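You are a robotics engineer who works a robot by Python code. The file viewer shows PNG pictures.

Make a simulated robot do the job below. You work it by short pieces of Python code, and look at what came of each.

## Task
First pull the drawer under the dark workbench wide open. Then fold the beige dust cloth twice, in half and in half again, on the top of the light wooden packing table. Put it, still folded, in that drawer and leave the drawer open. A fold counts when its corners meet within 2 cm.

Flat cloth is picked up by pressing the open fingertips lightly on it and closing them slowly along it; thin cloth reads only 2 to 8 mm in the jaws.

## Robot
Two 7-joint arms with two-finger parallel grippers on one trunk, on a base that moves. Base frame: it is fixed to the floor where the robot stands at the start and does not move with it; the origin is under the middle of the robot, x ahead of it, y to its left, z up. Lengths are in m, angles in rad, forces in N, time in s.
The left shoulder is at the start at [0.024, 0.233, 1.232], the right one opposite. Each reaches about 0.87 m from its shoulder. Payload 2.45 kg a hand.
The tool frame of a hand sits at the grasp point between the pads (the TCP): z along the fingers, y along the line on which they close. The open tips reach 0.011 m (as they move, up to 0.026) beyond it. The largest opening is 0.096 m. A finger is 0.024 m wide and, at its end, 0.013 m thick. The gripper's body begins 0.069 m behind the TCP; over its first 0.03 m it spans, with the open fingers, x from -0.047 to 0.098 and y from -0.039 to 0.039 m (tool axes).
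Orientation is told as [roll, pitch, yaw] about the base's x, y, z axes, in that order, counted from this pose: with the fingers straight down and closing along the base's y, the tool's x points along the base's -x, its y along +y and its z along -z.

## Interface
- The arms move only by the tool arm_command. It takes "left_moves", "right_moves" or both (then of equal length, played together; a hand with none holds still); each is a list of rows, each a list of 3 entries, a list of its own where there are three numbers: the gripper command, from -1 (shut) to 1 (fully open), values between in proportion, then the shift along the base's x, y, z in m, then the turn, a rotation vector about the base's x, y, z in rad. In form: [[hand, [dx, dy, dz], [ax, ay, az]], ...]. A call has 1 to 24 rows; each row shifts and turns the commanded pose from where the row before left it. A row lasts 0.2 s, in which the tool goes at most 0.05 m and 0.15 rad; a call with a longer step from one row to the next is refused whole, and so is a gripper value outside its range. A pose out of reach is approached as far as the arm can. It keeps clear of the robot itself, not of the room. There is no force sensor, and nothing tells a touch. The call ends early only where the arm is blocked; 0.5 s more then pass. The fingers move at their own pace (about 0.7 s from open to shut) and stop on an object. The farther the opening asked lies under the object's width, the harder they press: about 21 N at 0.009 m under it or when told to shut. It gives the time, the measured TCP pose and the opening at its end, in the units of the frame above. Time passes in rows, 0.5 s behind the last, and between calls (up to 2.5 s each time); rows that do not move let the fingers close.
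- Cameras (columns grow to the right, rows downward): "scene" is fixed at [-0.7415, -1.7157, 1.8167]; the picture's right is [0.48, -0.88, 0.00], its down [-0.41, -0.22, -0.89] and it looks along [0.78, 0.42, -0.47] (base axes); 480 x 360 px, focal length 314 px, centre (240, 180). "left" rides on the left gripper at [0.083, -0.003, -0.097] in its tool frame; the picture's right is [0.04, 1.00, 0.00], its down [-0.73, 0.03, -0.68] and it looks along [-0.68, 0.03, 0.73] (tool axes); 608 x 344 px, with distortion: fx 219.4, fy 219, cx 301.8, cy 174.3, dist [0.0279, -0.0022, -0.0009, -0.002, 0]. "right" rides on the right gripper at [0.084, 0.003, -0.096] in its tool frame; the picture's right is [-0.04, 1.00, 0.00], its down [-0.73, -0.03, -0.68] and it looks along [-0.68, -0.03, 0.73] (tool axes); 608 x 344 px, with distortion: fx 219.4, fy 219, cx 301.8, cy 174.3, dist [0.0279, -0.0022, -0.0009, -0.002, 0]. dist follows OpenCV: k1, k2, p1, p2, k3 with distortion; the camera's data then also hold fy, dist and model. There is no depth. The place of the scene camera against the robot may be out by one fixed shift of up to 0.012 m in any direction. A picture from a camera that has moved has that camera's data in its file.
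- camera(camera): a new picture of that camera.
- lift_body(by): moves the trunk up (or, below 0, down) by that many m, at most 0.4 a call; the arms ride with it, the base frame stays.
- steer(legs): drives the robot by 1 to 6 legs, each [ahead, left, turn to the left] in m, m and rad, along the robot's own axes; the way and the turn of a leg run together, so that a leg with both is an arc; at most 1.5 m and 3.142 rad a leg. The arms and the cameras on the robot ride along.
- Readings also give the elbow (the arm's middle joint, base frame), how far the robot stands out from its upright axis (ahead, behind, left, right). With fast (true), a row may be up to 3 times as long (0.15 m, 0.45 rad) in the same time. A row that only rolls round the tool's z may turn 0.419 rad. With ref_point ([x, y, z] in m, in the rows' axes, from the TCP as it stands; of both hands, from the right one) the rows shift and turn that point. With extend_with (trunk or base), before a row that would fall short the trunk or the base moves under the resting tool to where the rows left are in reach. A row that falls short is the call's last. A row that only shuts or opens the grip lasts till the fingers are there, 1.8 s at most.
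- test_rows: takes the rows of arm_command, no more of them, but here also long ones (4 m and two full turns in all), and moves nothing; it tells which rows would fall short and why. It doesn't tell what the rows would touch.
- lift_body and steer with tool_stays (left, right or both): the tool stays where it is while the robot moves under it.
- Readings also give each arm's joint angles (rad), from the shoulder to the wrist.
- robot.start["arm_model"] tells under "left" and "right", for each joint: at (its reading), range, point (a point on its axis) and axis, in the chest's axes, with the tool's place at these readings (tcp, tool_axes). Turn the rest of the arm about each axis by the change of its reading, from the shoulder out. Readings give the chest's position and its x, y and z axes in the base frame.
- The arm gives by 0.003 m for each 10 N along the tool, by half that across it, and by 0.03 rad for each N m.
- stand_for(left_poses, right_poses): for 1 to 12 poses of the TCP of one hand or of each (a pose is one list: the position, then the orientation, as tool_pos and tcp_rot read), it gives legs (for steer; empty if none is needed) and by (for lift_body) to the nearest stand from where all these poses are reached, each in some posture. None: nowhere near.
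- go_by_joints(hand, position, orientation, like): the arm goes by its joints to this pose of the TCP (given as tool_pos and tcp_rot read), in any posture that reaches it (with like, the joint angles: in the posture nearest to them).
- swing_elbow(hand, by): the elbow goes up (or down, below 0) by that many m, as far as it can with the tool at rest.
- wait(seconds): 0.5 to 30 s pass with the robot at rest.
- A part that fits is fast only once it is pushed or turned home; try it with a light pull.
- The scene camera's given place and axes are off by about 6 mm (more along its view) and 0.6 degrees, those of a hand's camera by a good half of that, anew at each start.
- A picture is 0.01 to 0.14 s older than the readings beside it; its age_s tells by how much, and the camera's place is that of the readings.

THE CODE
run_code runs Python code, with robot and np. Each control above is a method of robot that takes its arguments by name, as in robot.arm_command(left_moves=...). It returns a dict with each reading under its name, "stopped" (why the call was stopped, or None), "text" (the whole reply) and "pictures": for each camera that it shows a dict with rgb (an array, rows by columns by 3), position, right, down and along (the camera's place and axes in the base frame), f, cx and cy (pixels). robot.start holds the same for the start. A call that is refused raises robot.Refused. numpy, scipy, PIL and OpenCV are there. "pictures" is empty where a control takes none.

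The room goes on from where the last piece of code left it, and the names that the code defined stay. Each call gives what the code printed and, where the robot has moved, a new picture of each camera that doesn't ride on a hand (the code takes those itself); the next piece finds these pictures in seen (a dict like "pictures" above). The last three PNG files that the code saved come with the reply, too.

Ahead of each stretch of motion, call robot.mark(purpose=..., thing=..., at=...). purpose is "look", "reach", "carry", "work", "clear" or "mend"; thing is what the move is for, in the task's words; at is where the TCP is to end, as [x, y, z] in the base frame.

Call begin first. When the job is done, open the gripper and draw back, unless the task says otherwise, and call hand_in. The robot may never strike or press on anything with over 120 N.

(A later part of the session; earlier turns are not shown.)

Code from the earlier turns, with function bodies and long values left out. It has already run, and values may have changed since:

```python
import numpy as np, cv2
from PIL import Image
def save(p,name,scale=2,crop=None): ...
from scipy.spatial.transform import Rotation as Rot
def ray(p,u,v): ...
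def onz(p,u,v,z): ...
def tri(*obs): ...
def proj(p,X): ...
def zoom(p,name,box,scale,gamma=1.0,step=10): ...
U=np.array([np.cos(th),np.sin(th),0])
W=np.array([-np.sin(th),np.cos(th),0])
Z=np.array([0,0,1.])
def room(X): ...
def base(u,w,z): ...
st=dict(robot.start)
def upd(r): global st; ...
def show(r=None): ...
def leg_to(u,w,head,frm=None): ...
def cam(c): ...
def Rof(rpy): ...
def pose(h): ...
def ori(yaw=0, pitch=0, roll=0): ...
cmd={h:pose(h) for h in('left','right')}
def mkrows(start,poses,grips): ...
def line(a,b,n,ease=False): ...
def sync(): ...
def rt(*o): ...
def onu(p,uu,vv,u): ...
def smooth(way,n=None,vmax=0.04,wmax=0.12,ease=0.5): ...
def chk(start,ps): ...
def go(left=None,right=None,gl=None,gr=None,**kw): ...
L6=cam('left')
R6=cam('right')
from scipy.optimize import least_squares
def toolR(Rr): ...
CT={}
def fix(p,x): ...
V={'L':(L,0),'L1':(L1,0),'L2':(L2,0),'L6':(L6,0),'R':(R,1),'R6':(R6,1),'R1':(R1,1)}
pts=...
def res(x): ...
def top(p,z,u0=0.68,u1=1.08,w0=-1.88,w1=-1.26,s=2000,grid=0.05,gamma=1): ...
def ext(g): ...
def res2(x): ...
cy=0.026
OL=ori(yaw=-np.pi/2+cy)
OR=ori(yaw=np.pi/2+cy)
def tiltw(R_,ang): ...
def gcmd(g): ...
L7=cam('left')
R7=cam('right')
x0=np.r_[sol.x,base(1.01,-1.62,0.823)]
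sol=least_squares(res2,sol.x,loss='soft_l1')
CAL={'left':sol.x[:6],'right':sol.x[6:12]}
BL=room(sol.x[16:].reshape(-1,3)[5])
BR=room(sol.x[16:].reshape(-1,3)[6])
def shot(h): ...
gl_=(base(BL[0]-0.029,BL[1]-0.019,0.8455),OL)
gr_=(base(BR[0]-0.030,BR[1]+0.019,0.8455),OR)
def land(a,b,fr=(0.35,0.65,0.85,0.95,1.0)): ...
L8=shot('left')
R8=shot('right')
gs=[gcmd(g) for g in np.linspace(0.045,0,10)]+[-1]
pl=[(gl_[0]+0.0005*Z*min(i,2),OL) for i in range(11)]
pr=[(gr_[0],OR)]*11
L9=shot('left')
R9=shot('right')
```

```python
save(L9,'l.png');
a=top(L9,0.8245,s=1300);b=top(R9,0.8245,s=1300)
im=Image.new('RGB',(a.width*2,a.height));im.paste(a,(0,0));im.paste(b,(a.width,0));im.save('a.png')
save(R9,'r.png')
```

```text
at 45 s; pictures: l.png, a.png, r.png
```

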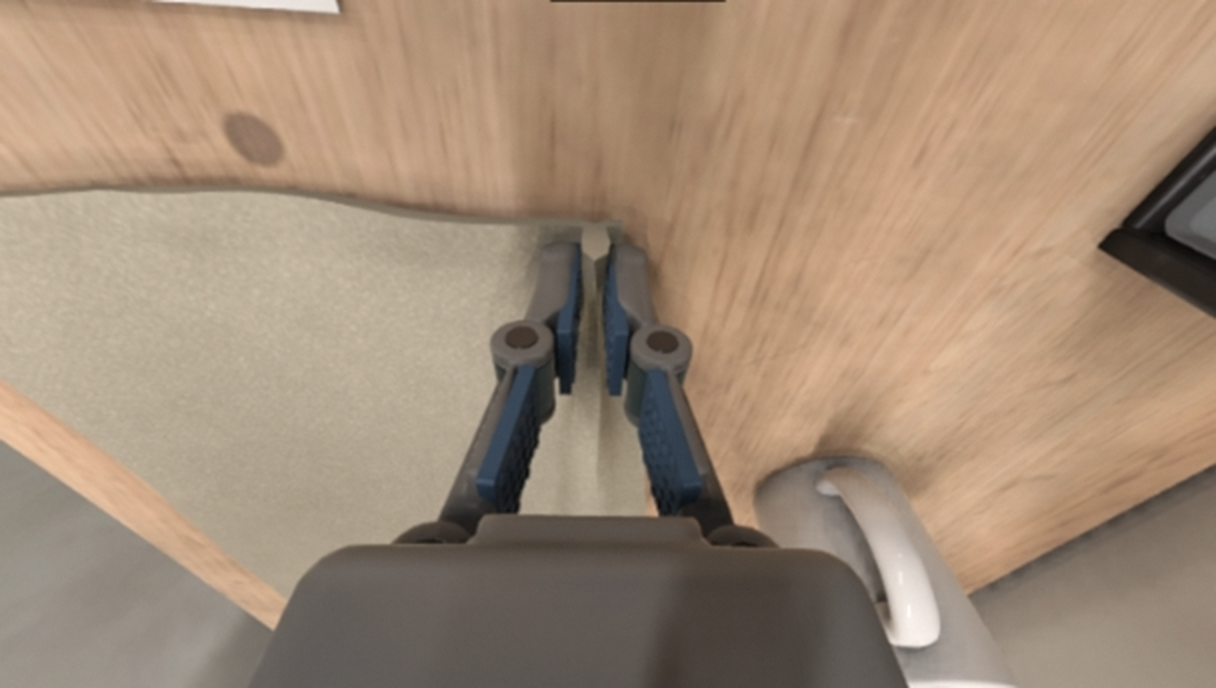

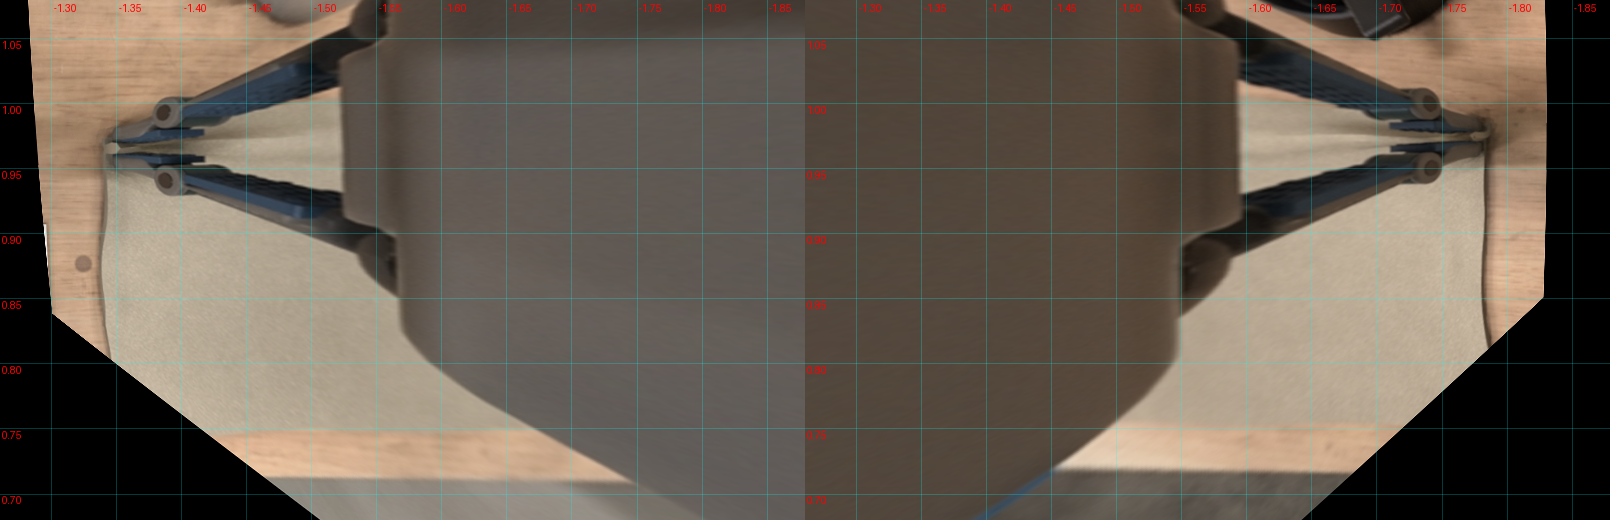

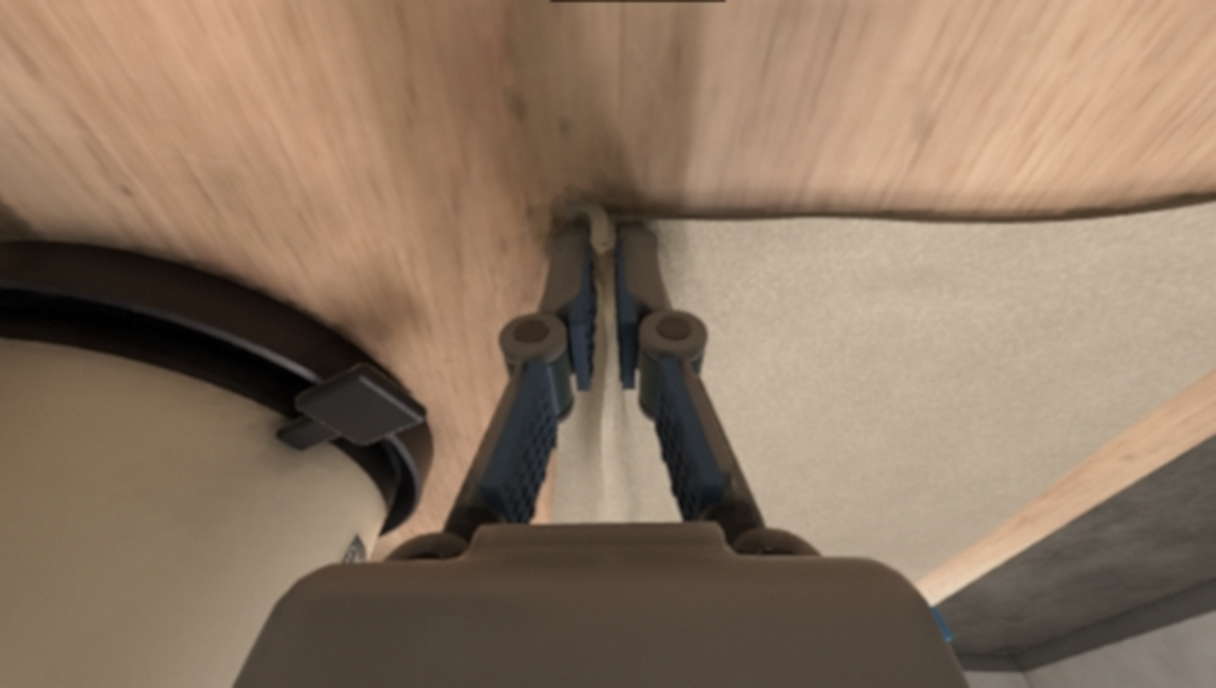

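```python
def tippose(tip,R_): return (np.asarray(tip)-0.025*R_.apply([0,0,-1.]),R_)
def tipof(p): return p[0]+0.025*p[1].apply([0,0,-1.])
tl0=room(tipof(pose('left')));tr0=room(tipof(pose('right')));print(tl0,tr0)
tl1=np.array([0.787,tl0[1]-0.008,0.832]);tr1=np.array([0.797,tr0[1]-0.007,0.832])
def arc(t0,t1,O,t,H=0.078,tilt=-0.75):
    p=t0+(t1-t0)*t;p[2]+=H*np.sin(np.pi*t)**0.9
    return tippose(base(*p),tiltw(O,tilt*min(1,t*1.15)))
ts=[0.015,0.05,0.11,0.19,0.28,0.37,0.46,0.55,0.63,0.70,0.75,0.78]
pl=[arc(tl0,tl1,OL,t) for t in ts];pr=[arc(tr0,tr1,OR,t) for t in ts]
print(chk(cmd['left'],pl))
robot.mark(purpose='work',thing='fold the beige dust cloth in half',at=list(arc(tr0,tr1,OR,1)[0]))
r=go(left=pl,right=pr,gl=-1,gr=-1)
L10=shot('left');R10=shot('right');save(L10,'l.png');save(R10,'r.png');zoom(cam('scene'),'a.png',(270,130,400,220),8)
```

```text
[ 0.966  -1.3583  0.8251] [ 0.9751 -1.767   0.8235]
(12, np.float64(0.02375759357712542), np.float64(0.07762500000000007))
left err room [-0.0002  0.0002  0.0016] roterr [ 0.0034 -0.0008  0.0015]
right err room [-0.0017  0.0009  0.0012] roterr [0.0021 0.0061 0.0048]
stopped: None
t 48.3 base [0.6377, -1.4881, 0.174] room [ 0.3909 -1.5711] chest [0.6465, -1.4895, 1.2329] out [0.455, 0.298, 0.571, 0.568]
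left room [ 0.8106 -1.3643  0.9036] rot [0.674, -0.013, -1.388] gap 0.0064 q [0.997, 1.005, -1.531, 2.335, 0.346, -1.344, -0.086] elb [ 0.5817 -1.0654  1.1179]
right room [ 0.8189 -1.7716  0.9029] rot [-0.667, 0.013, 1.757] gap 0.0048 q [0.991, 0.991, -1.515, 2.321, 0.356, -1.356, -0.129] elb [ 0.5988 -2.0731  1.1134]
at 49 s; pictures: scene, l.png, r.png, a.png
```

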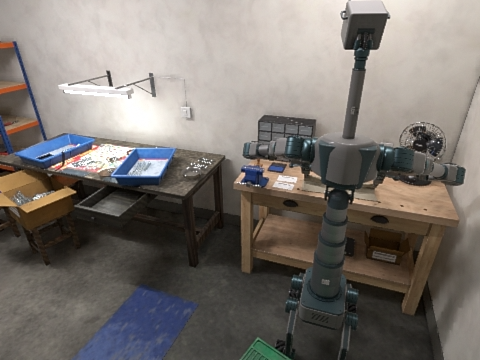

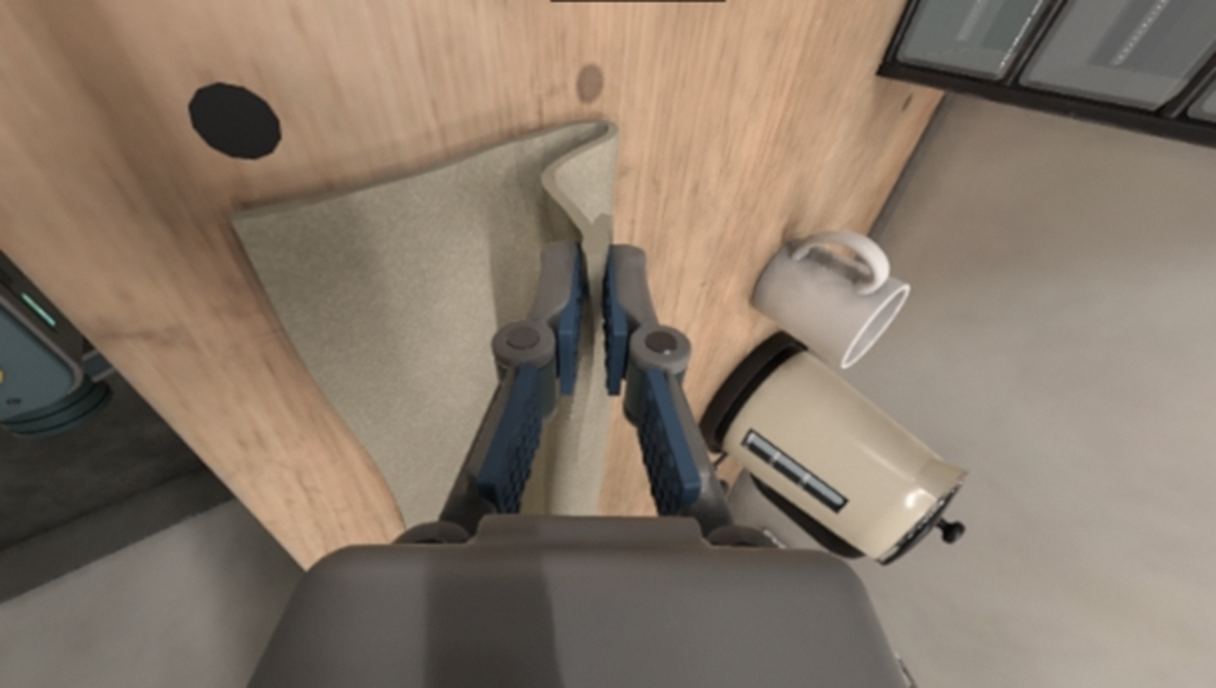

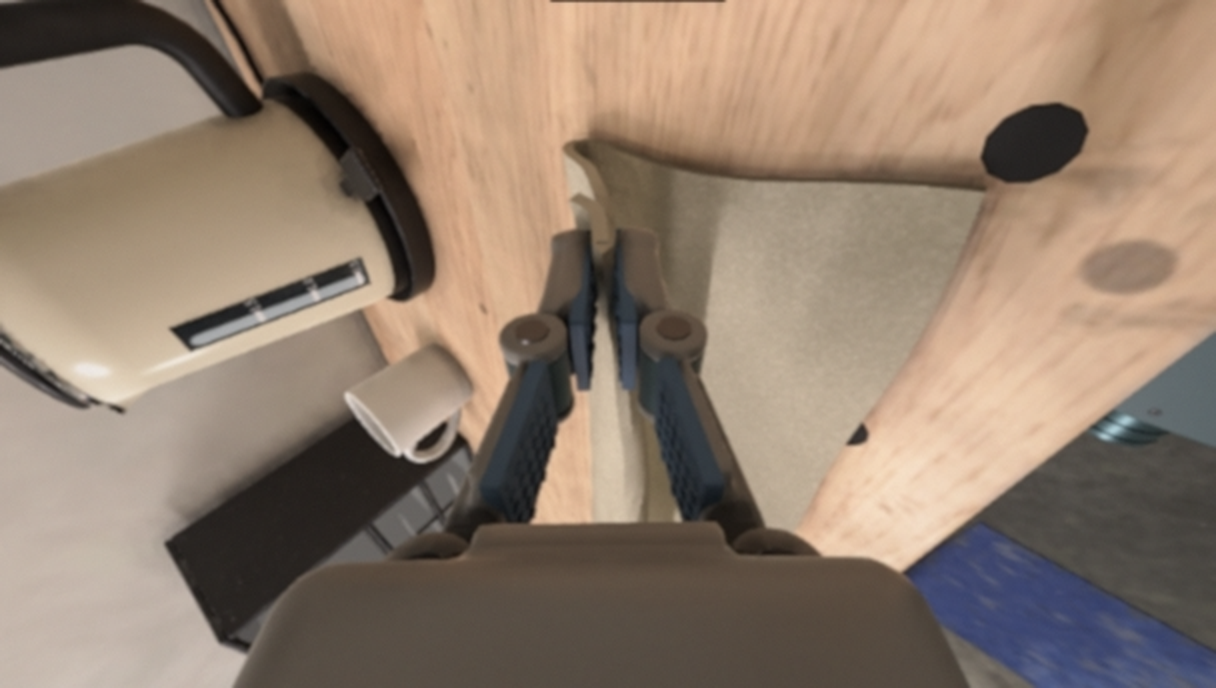

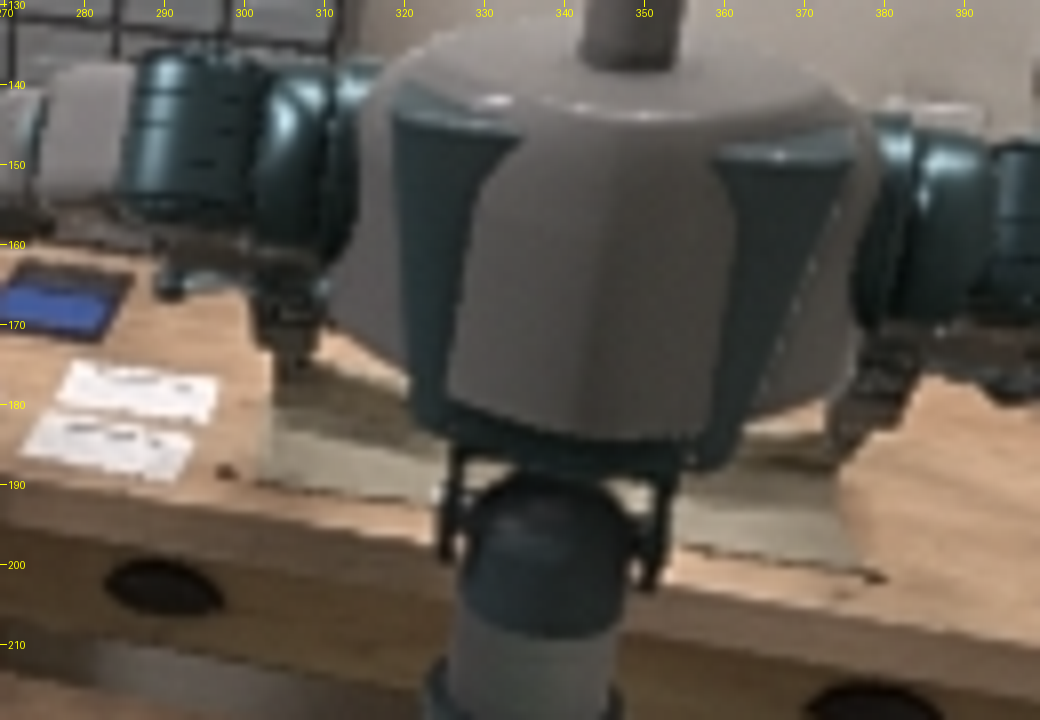

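```python
print('FL',room(onz(L10,116,110,0.8245)),'hole',room(onz(L10,117.3,60.3,0.8184)),'knot',room(onz(L10,295,41,0.8184)),'crease',room(onz(L10,305,62,0.828)))
print('FR',room(onz(R10,494,95.5,0.8245)),'hole',room(onz(R10,517,71,0.8184)),'crease',room(onz(R10,285,71,0.828)))
print('holes earlier',room(onz(fix(L6,CAL['left']),337.7,75,0.8184)),room(onz(fix(R6,CAL['right']),270.3,63,0.8184)))
zoom(L10,'l.png',(220,50,380,265),5,0.8);zoom(R10,'r.png',(220,50,380,265),5,0.8)
a=top(L10,0.8245,u1=0.98,w0=-1.6,s=2000);b=top(R10,0.8245,u1=0.98,w1=-1.55,s=2000)
im=Image.new('RGB',(a.width+b.width,a.height));im.paste(a,(0,0));im.paste(b,(a.width,0));im.save('a.png')
```

```text
FL [ 0.7442 -1.3489  0.8245] hole [ 0.7552 -1.3263  0.8184] knot [ 0.873  -1.3246  0.8184] crease [ 0.8769 -1.3378  0.828 ]
FR [ 0.7542 -1.7974  0.8245] hole [ 0.7512 -1.8081  0.8184] crease [ 0.8956 -1.7826  0.828 ]
holes earlier [ 0.7548 -1.3289  0.8184] [ 0.7501 -1.806   0.8184]
at 49 s; pictures: l.png, r.png, a.png
```

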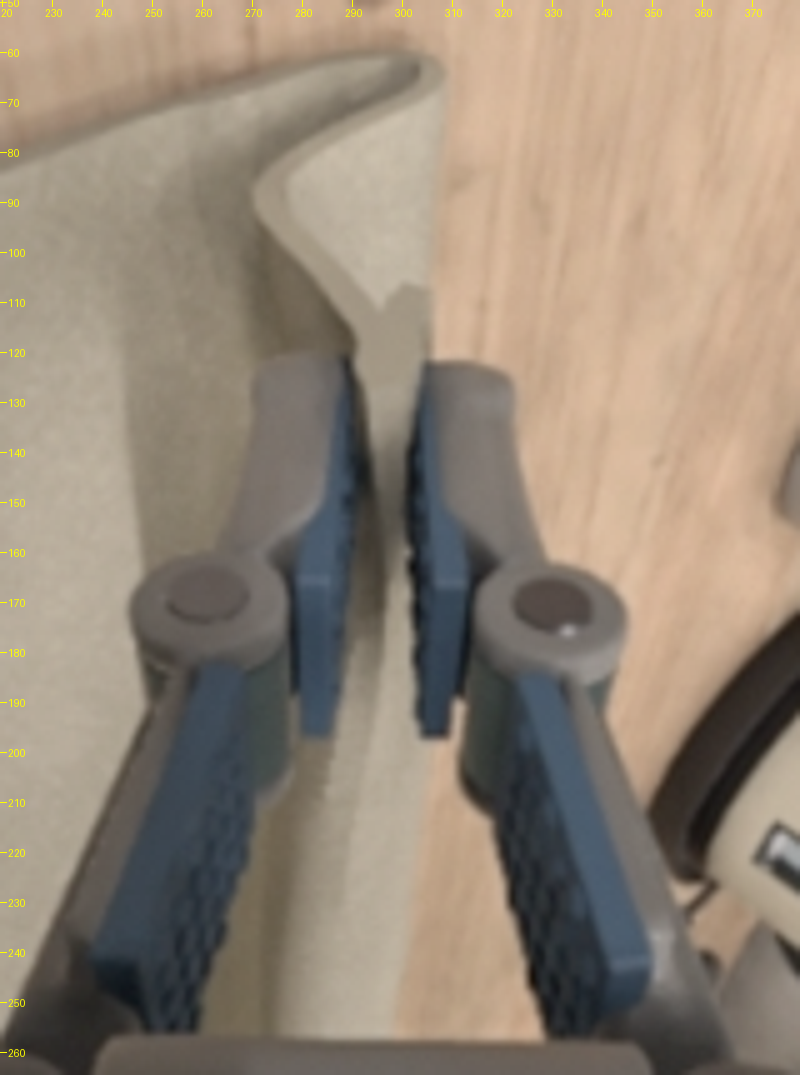

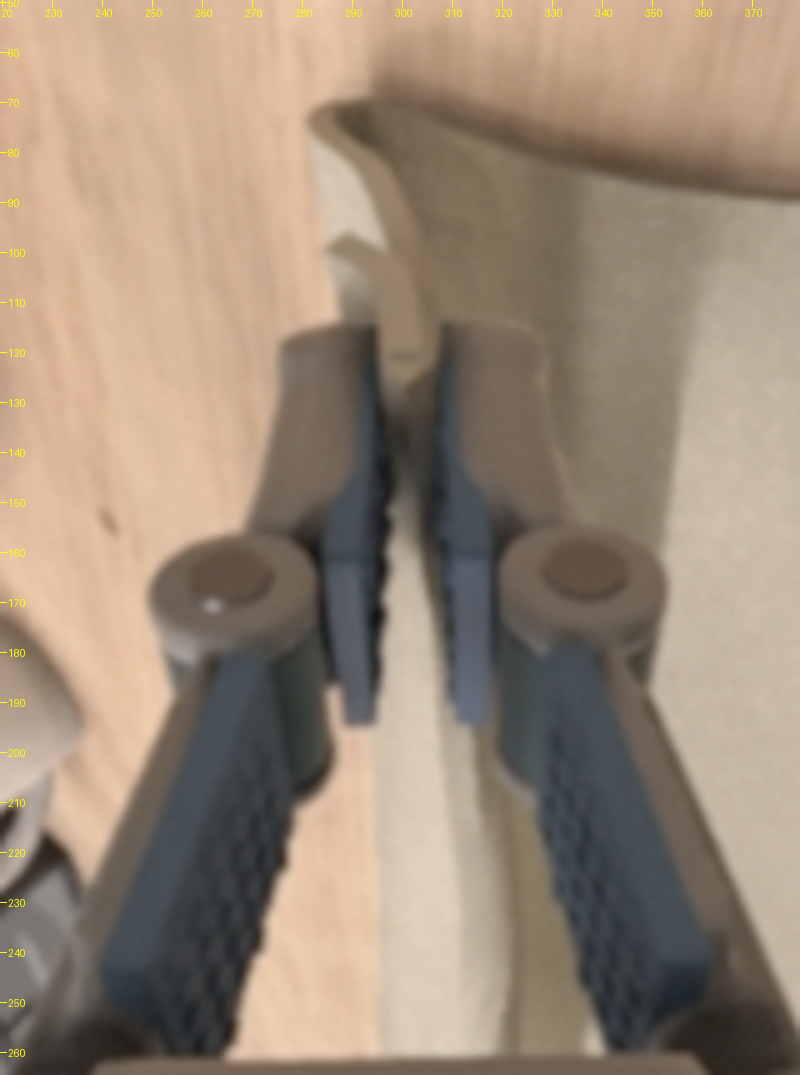

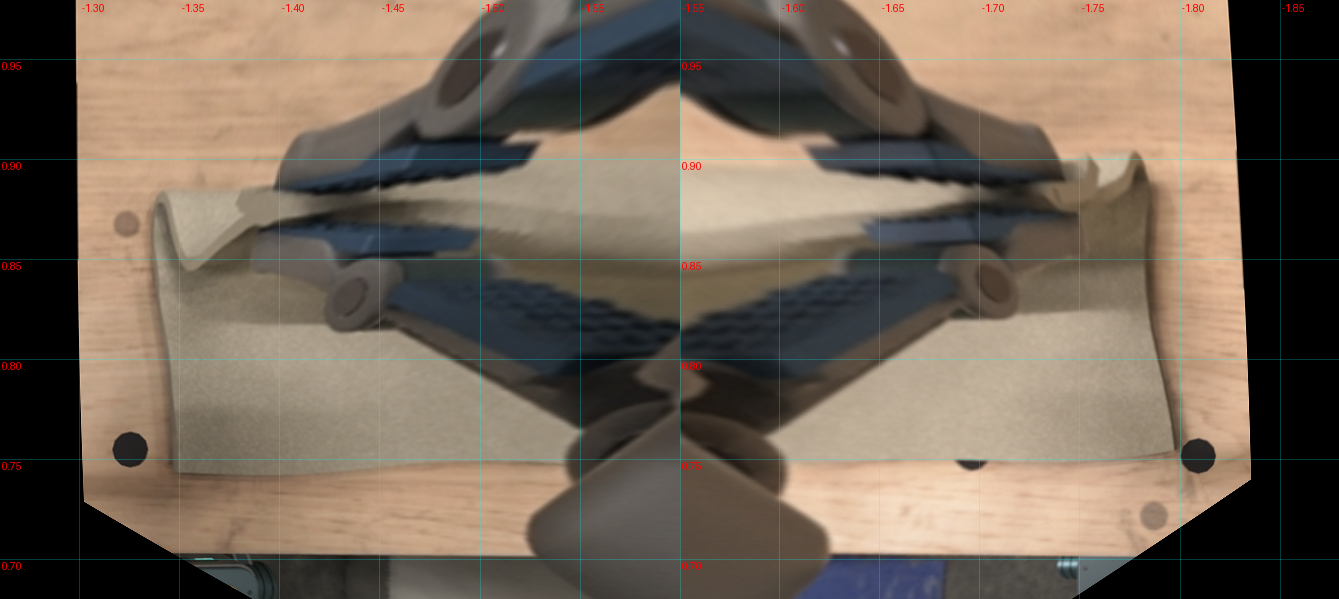

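```python
tl1=np.array([0.789,-1.368,0.836]);tr1=np.array([0.799,-1.777,0.836])
def finish(h,t1,O):
    t0=room(tipof(cmd[h]));Rr=tiltw(O,-0.75);ps=[]
    for a_,b_ in((0.25,0.18),(0.55,0.45),(0.8,0.72),(0.95,0.92),(1,1)):
        p=t0+(t1-t0)*np.array([a_,a_,b_]);ps.append(tippose(base(*p),Rr))
    return ps
r=go(left=finish('left',tl1,OL),right=finish('right',tr1,OR),gl=-1,gr=-1)
L11=shot('left');R11=shot('right');zoom(L11,'l.png',(120,30,400,265),4,0.8);zoom(R11,'r.png',(200,30,480,265),4,0.8)
```

```text
left err room [-0.0019  0.001   0.0005] roterr [0.0022 0.0033 0.0007]
right err room [-0.0002  0.0007  0.0023] roterr [-0.0033  0.0053  0.0031]
stopped: None
t 49.9 base [0.6377, -1.4881, 0.174] room [ 0.3909 -1.5711] chest [0.646, -1.4896, 1.2326] out [0.417, 0.298, 0.571, 0.571]
left room [ 0.77   -1.367   0.8548] rot [0.747, -0.015, -1.39] gap 0.0064 q [0.85, 0.998, -1.646, 2.346, 0.019, -1.337, 0.054] elb [ 0.5634 -1.0708  1.0902]
right room [ 0.7818 -1.7763  0.8566] rot [-0.744, 0.02, 1.754] gap 0.0048 q [0.853, 1.002, -1.63, 2.332, 0.038, -1.335, 0.002] elb [ 0.5751 -2.0763  1.0892]
at 50 s; pictures: scene, l.png, r.png
```

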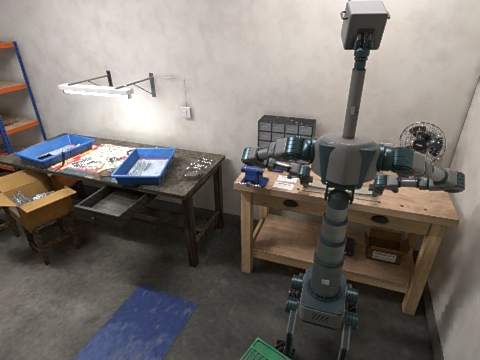

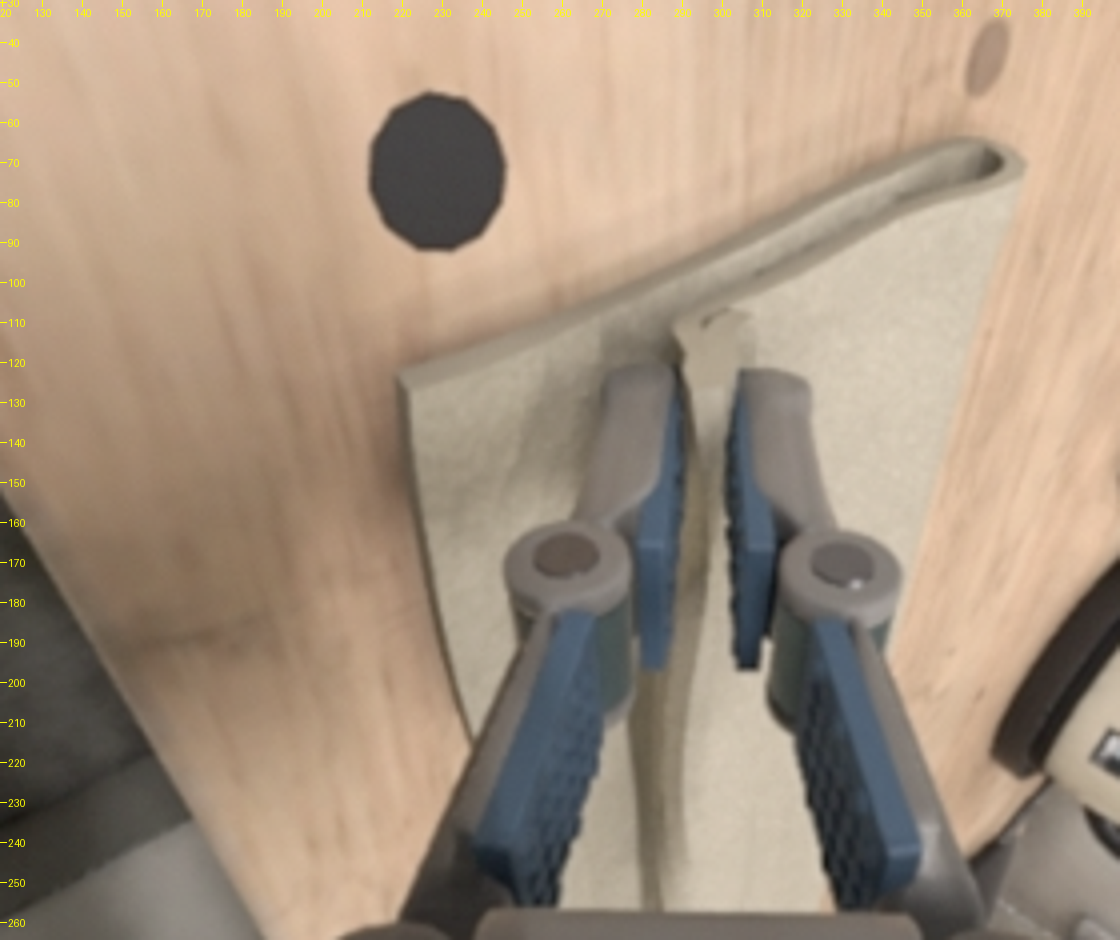

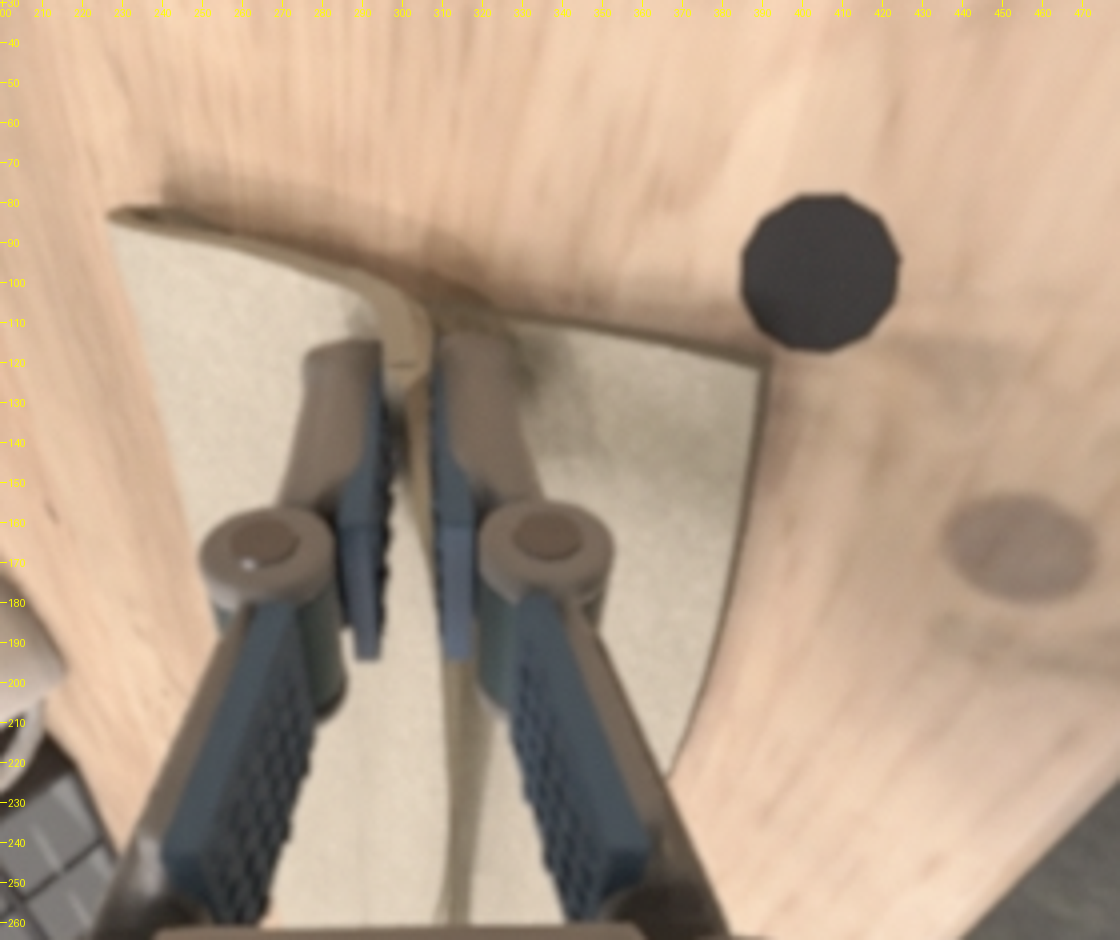

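```python
def intool(h,uu,vv,xs):
    a_,d_=ray(fix(CT[h],CAL[h]),uu,vv);return a_+d_*(xs-a_[0])/d_[0]
print('L crease',room(onz(L11,375.5,71,0.829)),'FL',room(onz(L11,221.5,126,0.8245)),'R crease',room(onz(R11,226,83,0.829)),'FR',room(onz(R11,391,121,0.8245)))
for xs in(0.016,0.018,0.02):
    print(xs,'L apex',intool('left',296.5,130,xs),'base',intool('left',290,113,xs),'end',intool('left',310,112,xs),'| R apex',intool('right',300,127,xs),'base',intool('right',308,110,xs),'end',intool('right',283,103,xs))
print(room(tipof(pose('left'))),room(tipof(pose('right'))))
```

```text
L crease [ 0.8805 -1.3441  0.829 ] FL [ 0.745  -1.3504  0.8245] R crease [ 0.8902 -1.7819  0.829 ] FR [ 0.7529 -1.7979  0.8245]
0.016 L apex [ 0.016  -0.      0.0085] base [ 0.016  -0.0042  0.0277] end [0.016  0.0081 0.0301] | R apex [ 0.016  -0.0004  0.0038] base [0.016  0.0039 0.0211] end [ 0.016  -0.0104  0.0306]
0.018 L apex [ 0.018  -0.      0.0052] base [ 0.018  -0.0041  0.0238] end [0.018  0.0079 0.0261] | R apex [ 0.018  -0.0003  0.0004] base [0.018  0.0039 0.0172] end [ 0.018  -0.0099  0.0263]
0.02 L apex [ 0.02   -0.0001  0.0019] base [ 0.02   -0.004   0.0199] end [0.02   0.0076 0.0221] | R apex [ 0.02   -0.0002 -0.0029] base [0.02   0.0038 0.0133] end [ 0.02   -0.0095  0.0221]
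[ 0.787  -1.367   0.8365] [ 0.7987 -1.7763  0.8382]
at 50 s; pictures: none, as the robot has not moved
```

```python
def release(t1,O,du):
    seq=[(-du,0,-0.75),(-du-0.001,0.003,-0.75),(-du-0.003,0.0075,-0.75),(-du-0.012,0.009,-0.74),(-du-0.028,0.012,-0.68),(-du-0.046,0.02,-0.58),(-du-0.06,0.035,-0.46),(-du-0.066,0.052,-0.36),(-du-0.068,0.062,-0.3)]
    return [tippose(base(t1[0]+a_,t1[1],t1[2]+b_),tiltw(O,c_)) for a_,b_,c_ in seq]
gs=[-1,gcmd(0.015),gcmd(0.028)]+[gcmd(0.028)]*3+[gcmd(0.04),gcmd(0.05),gcmd(0.05)]
pl=release(tl1,OL,0.002);pr=release(tr1,OR,0.006)
robot.mark(purpose='clear',thing='beige dust cloth',at=list(pr[-1][0]))
r=go(left=pl,right=pr,gl=gs,gr=gs)
L12=shot('left');R12=shot('right');save(L12,'l.png');save(R12,'r.png')
def top2(Lp,Rp,z=0.827,name='a.png',u0=0.68,u1=0.95,s=2000):
    a=top(Lp,z,u0=u0,u1=u1,s=s);b=top(Rp,z,u0=u0,u1=u1,s=s)
    im=Image.new('RGB',(a.width,a.height*2));im.paste(a,(0,0));im.paste(b,(0,a.height));im.save(name)
top2(L12,R12)
```

```text
left err room [ 0.0075 -0.0005 -0.0322] roterr [ 0.0355 -0.1969 -0.0004]
right err room [ 0.006   0.0013 -0.0292] roterr [ 0.0228 -0.1556  0.0011]
stopped: None
t 52.5 base [0.6377, -1.4881, 0.174] room [ 0.3909 -1.5711] chest [0.6444, -1.4914, 1.2321] out [0.372, 0.298, 0.578, 0.58]
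left room [ 0.7191 -1.3685  0.8897] rot [0.5, -0.009, -1.387] gap 0.0405 q [0.929, 1.045, -1.573, 2.515, 0.408, -1.475, -0.026] elb [ 0.5637 -1.0598  1.1097]
right room [ 0.7236 -1.7757  0.8927] rot [-0.457, 0.014, 1.756] gap 0.0398 q [0.939, 1.054, -1.543, 2.512, 0.489, -1.484, -0.082] elb [ 0.5774 -2.0866  1.1125]
SHORT: ['left hand out of reach, approached as far as the arm can: row 7 (row 7: joint 4 at its end (1 is at the shoulder); short by 0.008 m and 0.035 rad)']
at 53 s; pictures: scene, l.png, r.png, a.png
```

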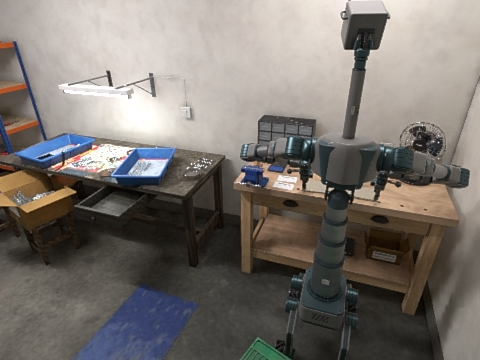

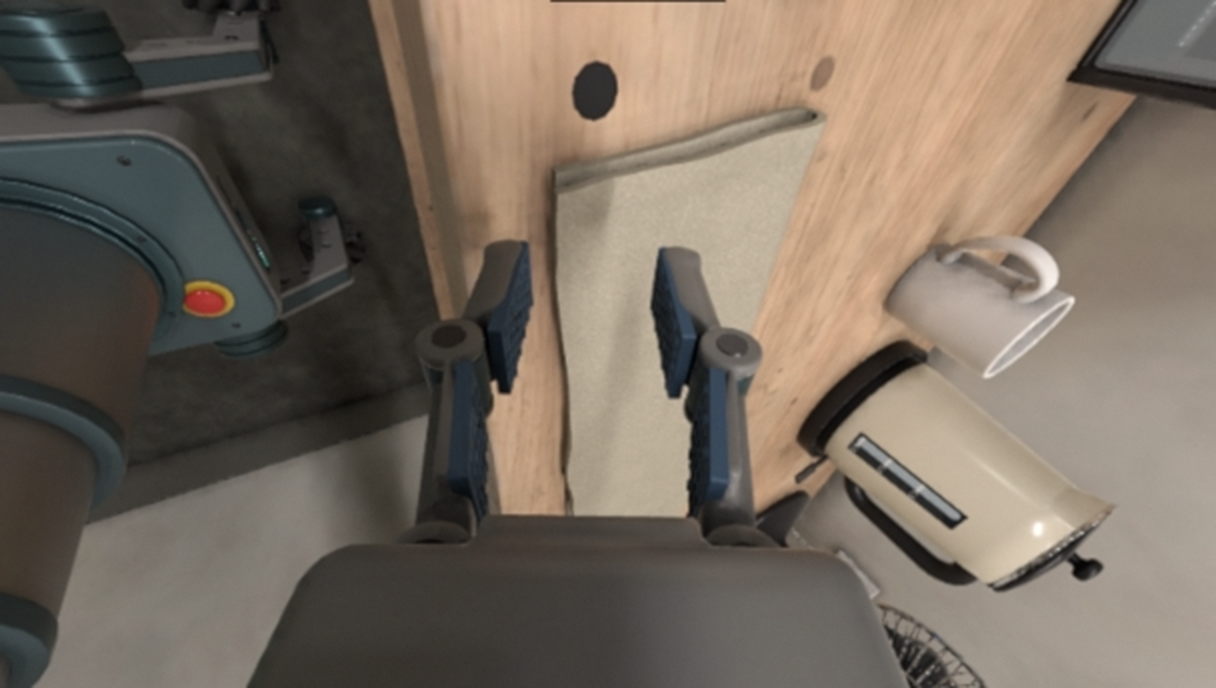

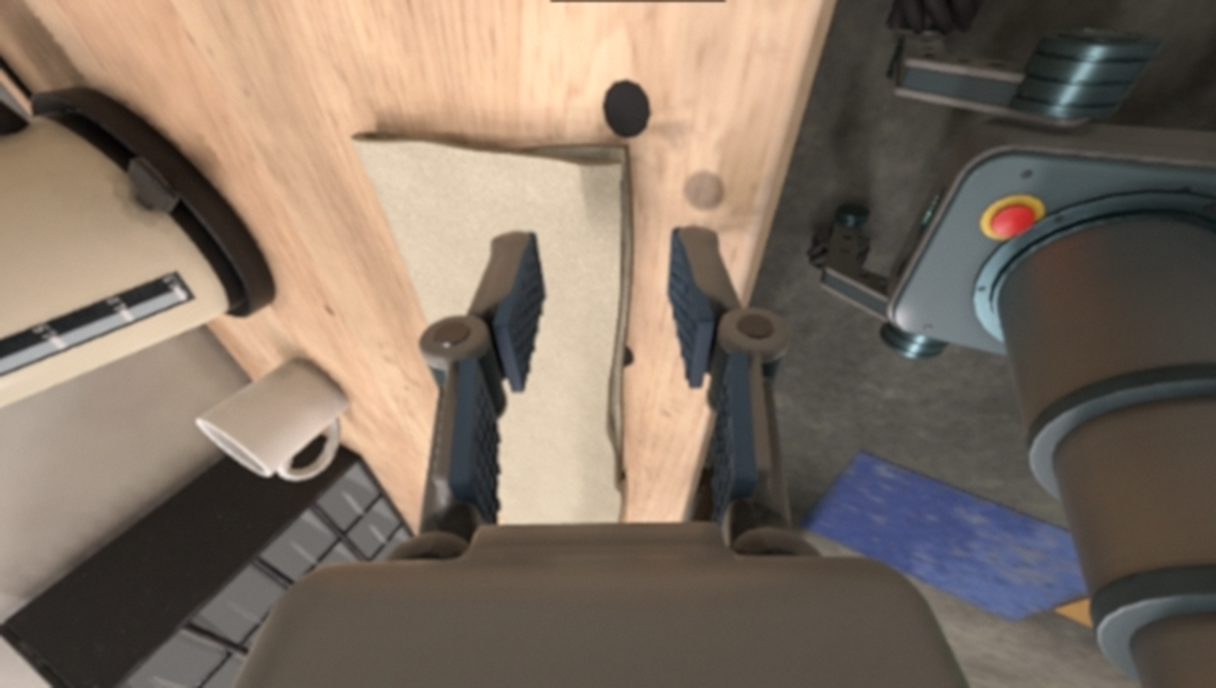

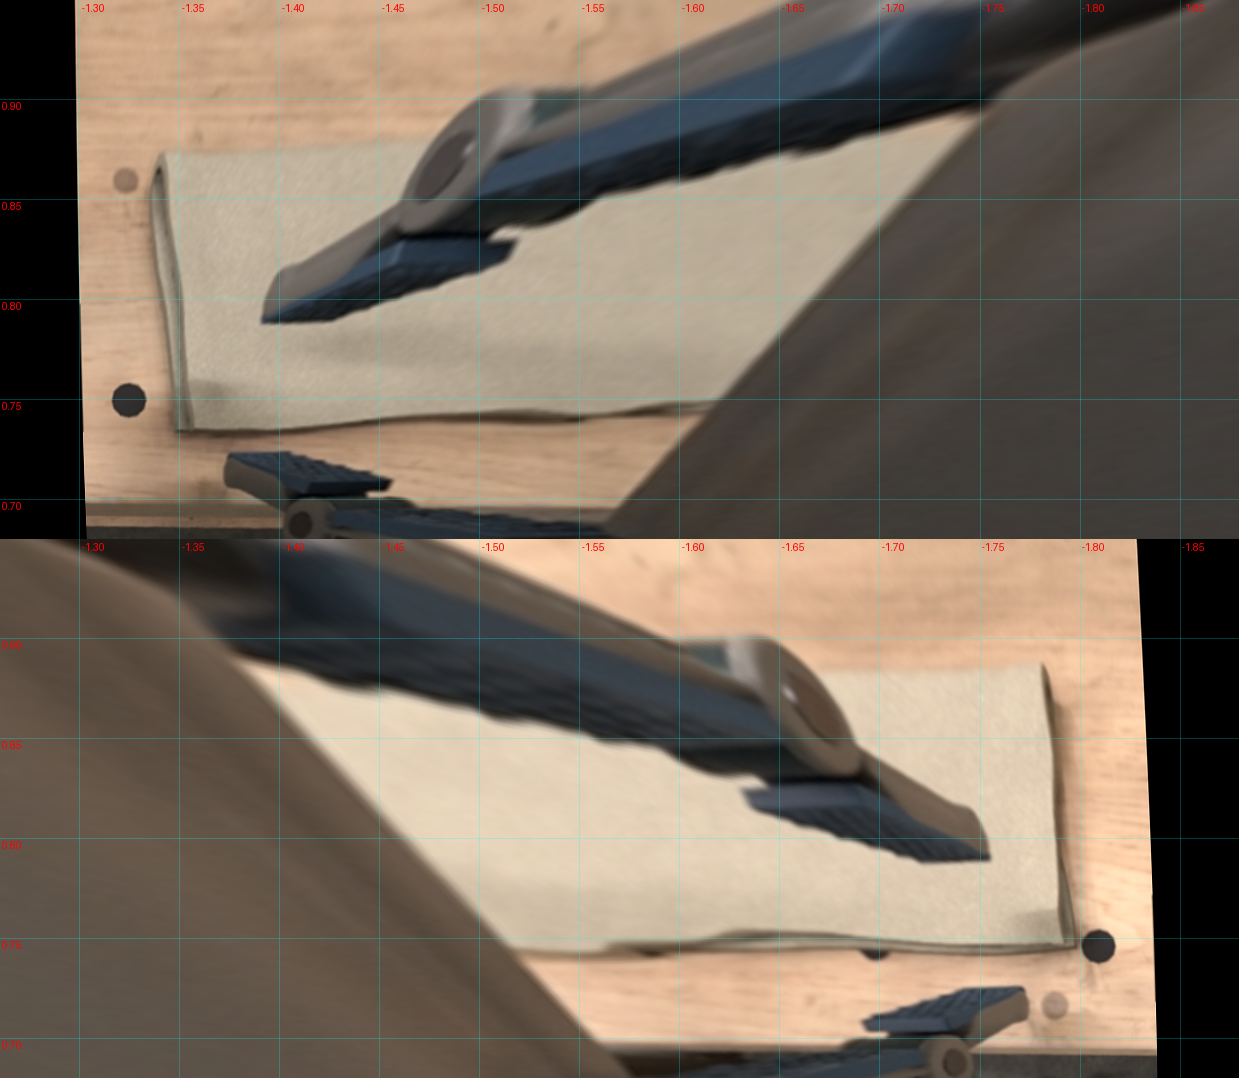

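```python
sync()
Uc=Rot.from_euler('z',cy).apply(U);Wc=Rot.from_euler('z',cy).apply(W)
O2=ori(yaw=cy)
def tiltu(a_,R_=None): return Rot.from_rotvec(Uc*a_)*(O2 if R_ is None else R_)
hov=tippose(base(0.812,-1.768,0.858),tiltu(0.11))
pl=smooth([cmd['left'],(base(0.78,-1.52,0.93),ori(yaw=-0.85,pitch=-0.15)),hov],n=17)
pk=(base(0.72,-1.98,0.96),ori(yaw=np.pi/2-0.25))
pr=smooth([cmd['right'],pk],n=8);pr+= [pr[-1]]*9
print(chk(cmd['left'],pl),chk(cmd['right'],pr))
ex=[tippose(base(0.812,-1.748,0.825),tiltu(0.3)),tippose(base(0.808,-1.57,0.99),tiltu(-0.2)),tippose(base(0.803,-1.395,0.845),tiltu(-0.75))]
t=robot.test_rows(left_moves=mkrows(cmd['left'],pl+ex,[0]*20),right_moves=mkrows(cmd['right'],pr+[pk]*3,[0]*20))['text'];print(t)
if t.startswith('every'):
    robot.mark(purpose='reach',thing='right end of the folded beige dust cloth',at=list(hov[0]-0.033*Z))
    r=go(left=pl,right=pr,gl=np.linspace(gcmd(0.043),gcmd(0.056),17),gr=gcmd(0.04))
    L13=shot('left');R13=shot('right');save(L13,'l.png');save(R13,'r.png');top2(L13,R13,0.828)
```

```text
(17, np.float64(0.03317486796249794), np.float64(0.11787599550073098)) (17, np.float64(0.033199365982941015), np.float64(0.0823239377299467))
left hand would fall short: row 18 (row 18: joint 2 at its end (1 is at the shoulder); short by 0.033 m and 0.157 rad; another posture of the arm reaches the last pose; with extend_with the robot looks for a place from which the rows are in reach)
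at 53 s; pictures: scene
```

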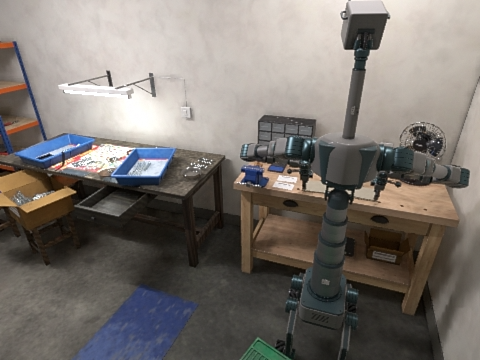

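```python
pr=smooth([cmd['right'],(base(0.77,-1.772,0.905),ori(yaw=0.8,pitch=-0.15)),hov],n=15)
pk=(base(0.73,-1.29,1.04),ori(yaw=-1.2))
pl=smooth([cmd['left'],(base(0.745,-1.35,0.94),ori(yaw=-1.45,roll=0.2)),pk],n=15)
print(chk(cmd['left'],pl),chk(cmd['right'],pr))
t=robot.test_rows(left_moves=mkrows(cmd['left'],pl,[0]*20),right_moves=mkrows(cmd['right'],pr,[0]*20))['text'];print(t)
def aspose(p): return list(p[0])+list(p[1].as_euler('xyz'))
if t.startswith('every'):
    robot.mark(purpose='reach',thing='right end of the folded beige dust cloth',at=list(hov[0]-0.033*Z))
    r=go(left=pl,right=pr,gr=np.linspace(gcmd(0.043),gcmd(0.056),15),gl=gcmd(0.04))
    if 'out of reach' not in r['text']:
        r=robot.steer(legs=[leg_to(0.39,-1.36,st['robot x, y, heading'][2])],tool_stays='right');show(r);sync()
    L13=shot('left');R13=shot('right');save(L13,'l.png');save(R13,'r.png');top2(L13,R13,0.828)
```

```text
(15, np.float64(0.017098462010029288), np.float64(0.050536983205640526)) (15, np.float64(0.007622415416627259), np.float64(0.13426391575311264))
every row is in reach
left err room [-0.0005  0.0031  0.0001] roterr [-0.0038 -0.0034  0.005 ]
right err room [-0.0023 -0.0005  0.0002] roterr [-0.0023  0.0016 -0.002 ]
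stopped: None
t 56.2 base [0.6377, -1.4881, 0.174] room [ 0.3909 -1.5711] chest [0.6461, -1.4896, 1.2326] out [0.47, 0.297, 0.617, 0.554]
left room [ 0.7295 -1.2869  1.0401] rot [0.001, -0.005, -1.034] gap 0.0405 q [1.316, 1.223, -1.206, 2.323, 1.574, -1.707, -0.124] elb [ 0.5481 -1.0279  1.2054]
right room [ 0.8097 -1.7712  0.883 ] rot [0.108, 0.002, 0.185] gap 0.056 q [0.97, 0.888, -1.232, 1.97, 1.218, -1.478, 1.002] elb [ 0.6206 -2.0526  1.1017]
stopped: None
t 61.2 base [0.6026, -1.2815, 0.167] room [ 0.3894 -1.3615] chest [0.6098, -1.2791, 1.2326] out [0.467, 0.297, 0.616, 0.625]
left room [ 0.7313 -1.0787  1.0404] rot [0.003, -0.004, -1.042] gap 0.0405 q [1.316, 1.222, -1.208, 2.323, 1.573, -1.707, -0.126] elb [ 0.5548 -0.8153  1.2052]
right room [ 0.8091 -1.7729  0.883 ] rot [0.111, -0.001, 0.178] gap 0.056 q [0.873, 1.281, -1.129, 1.784, 1.428, -1.318, 0.447] elb [ 0.5192 -1.9128  1.1613]
at 61 s; pictures: scene, l.png, r.png, a.png
```

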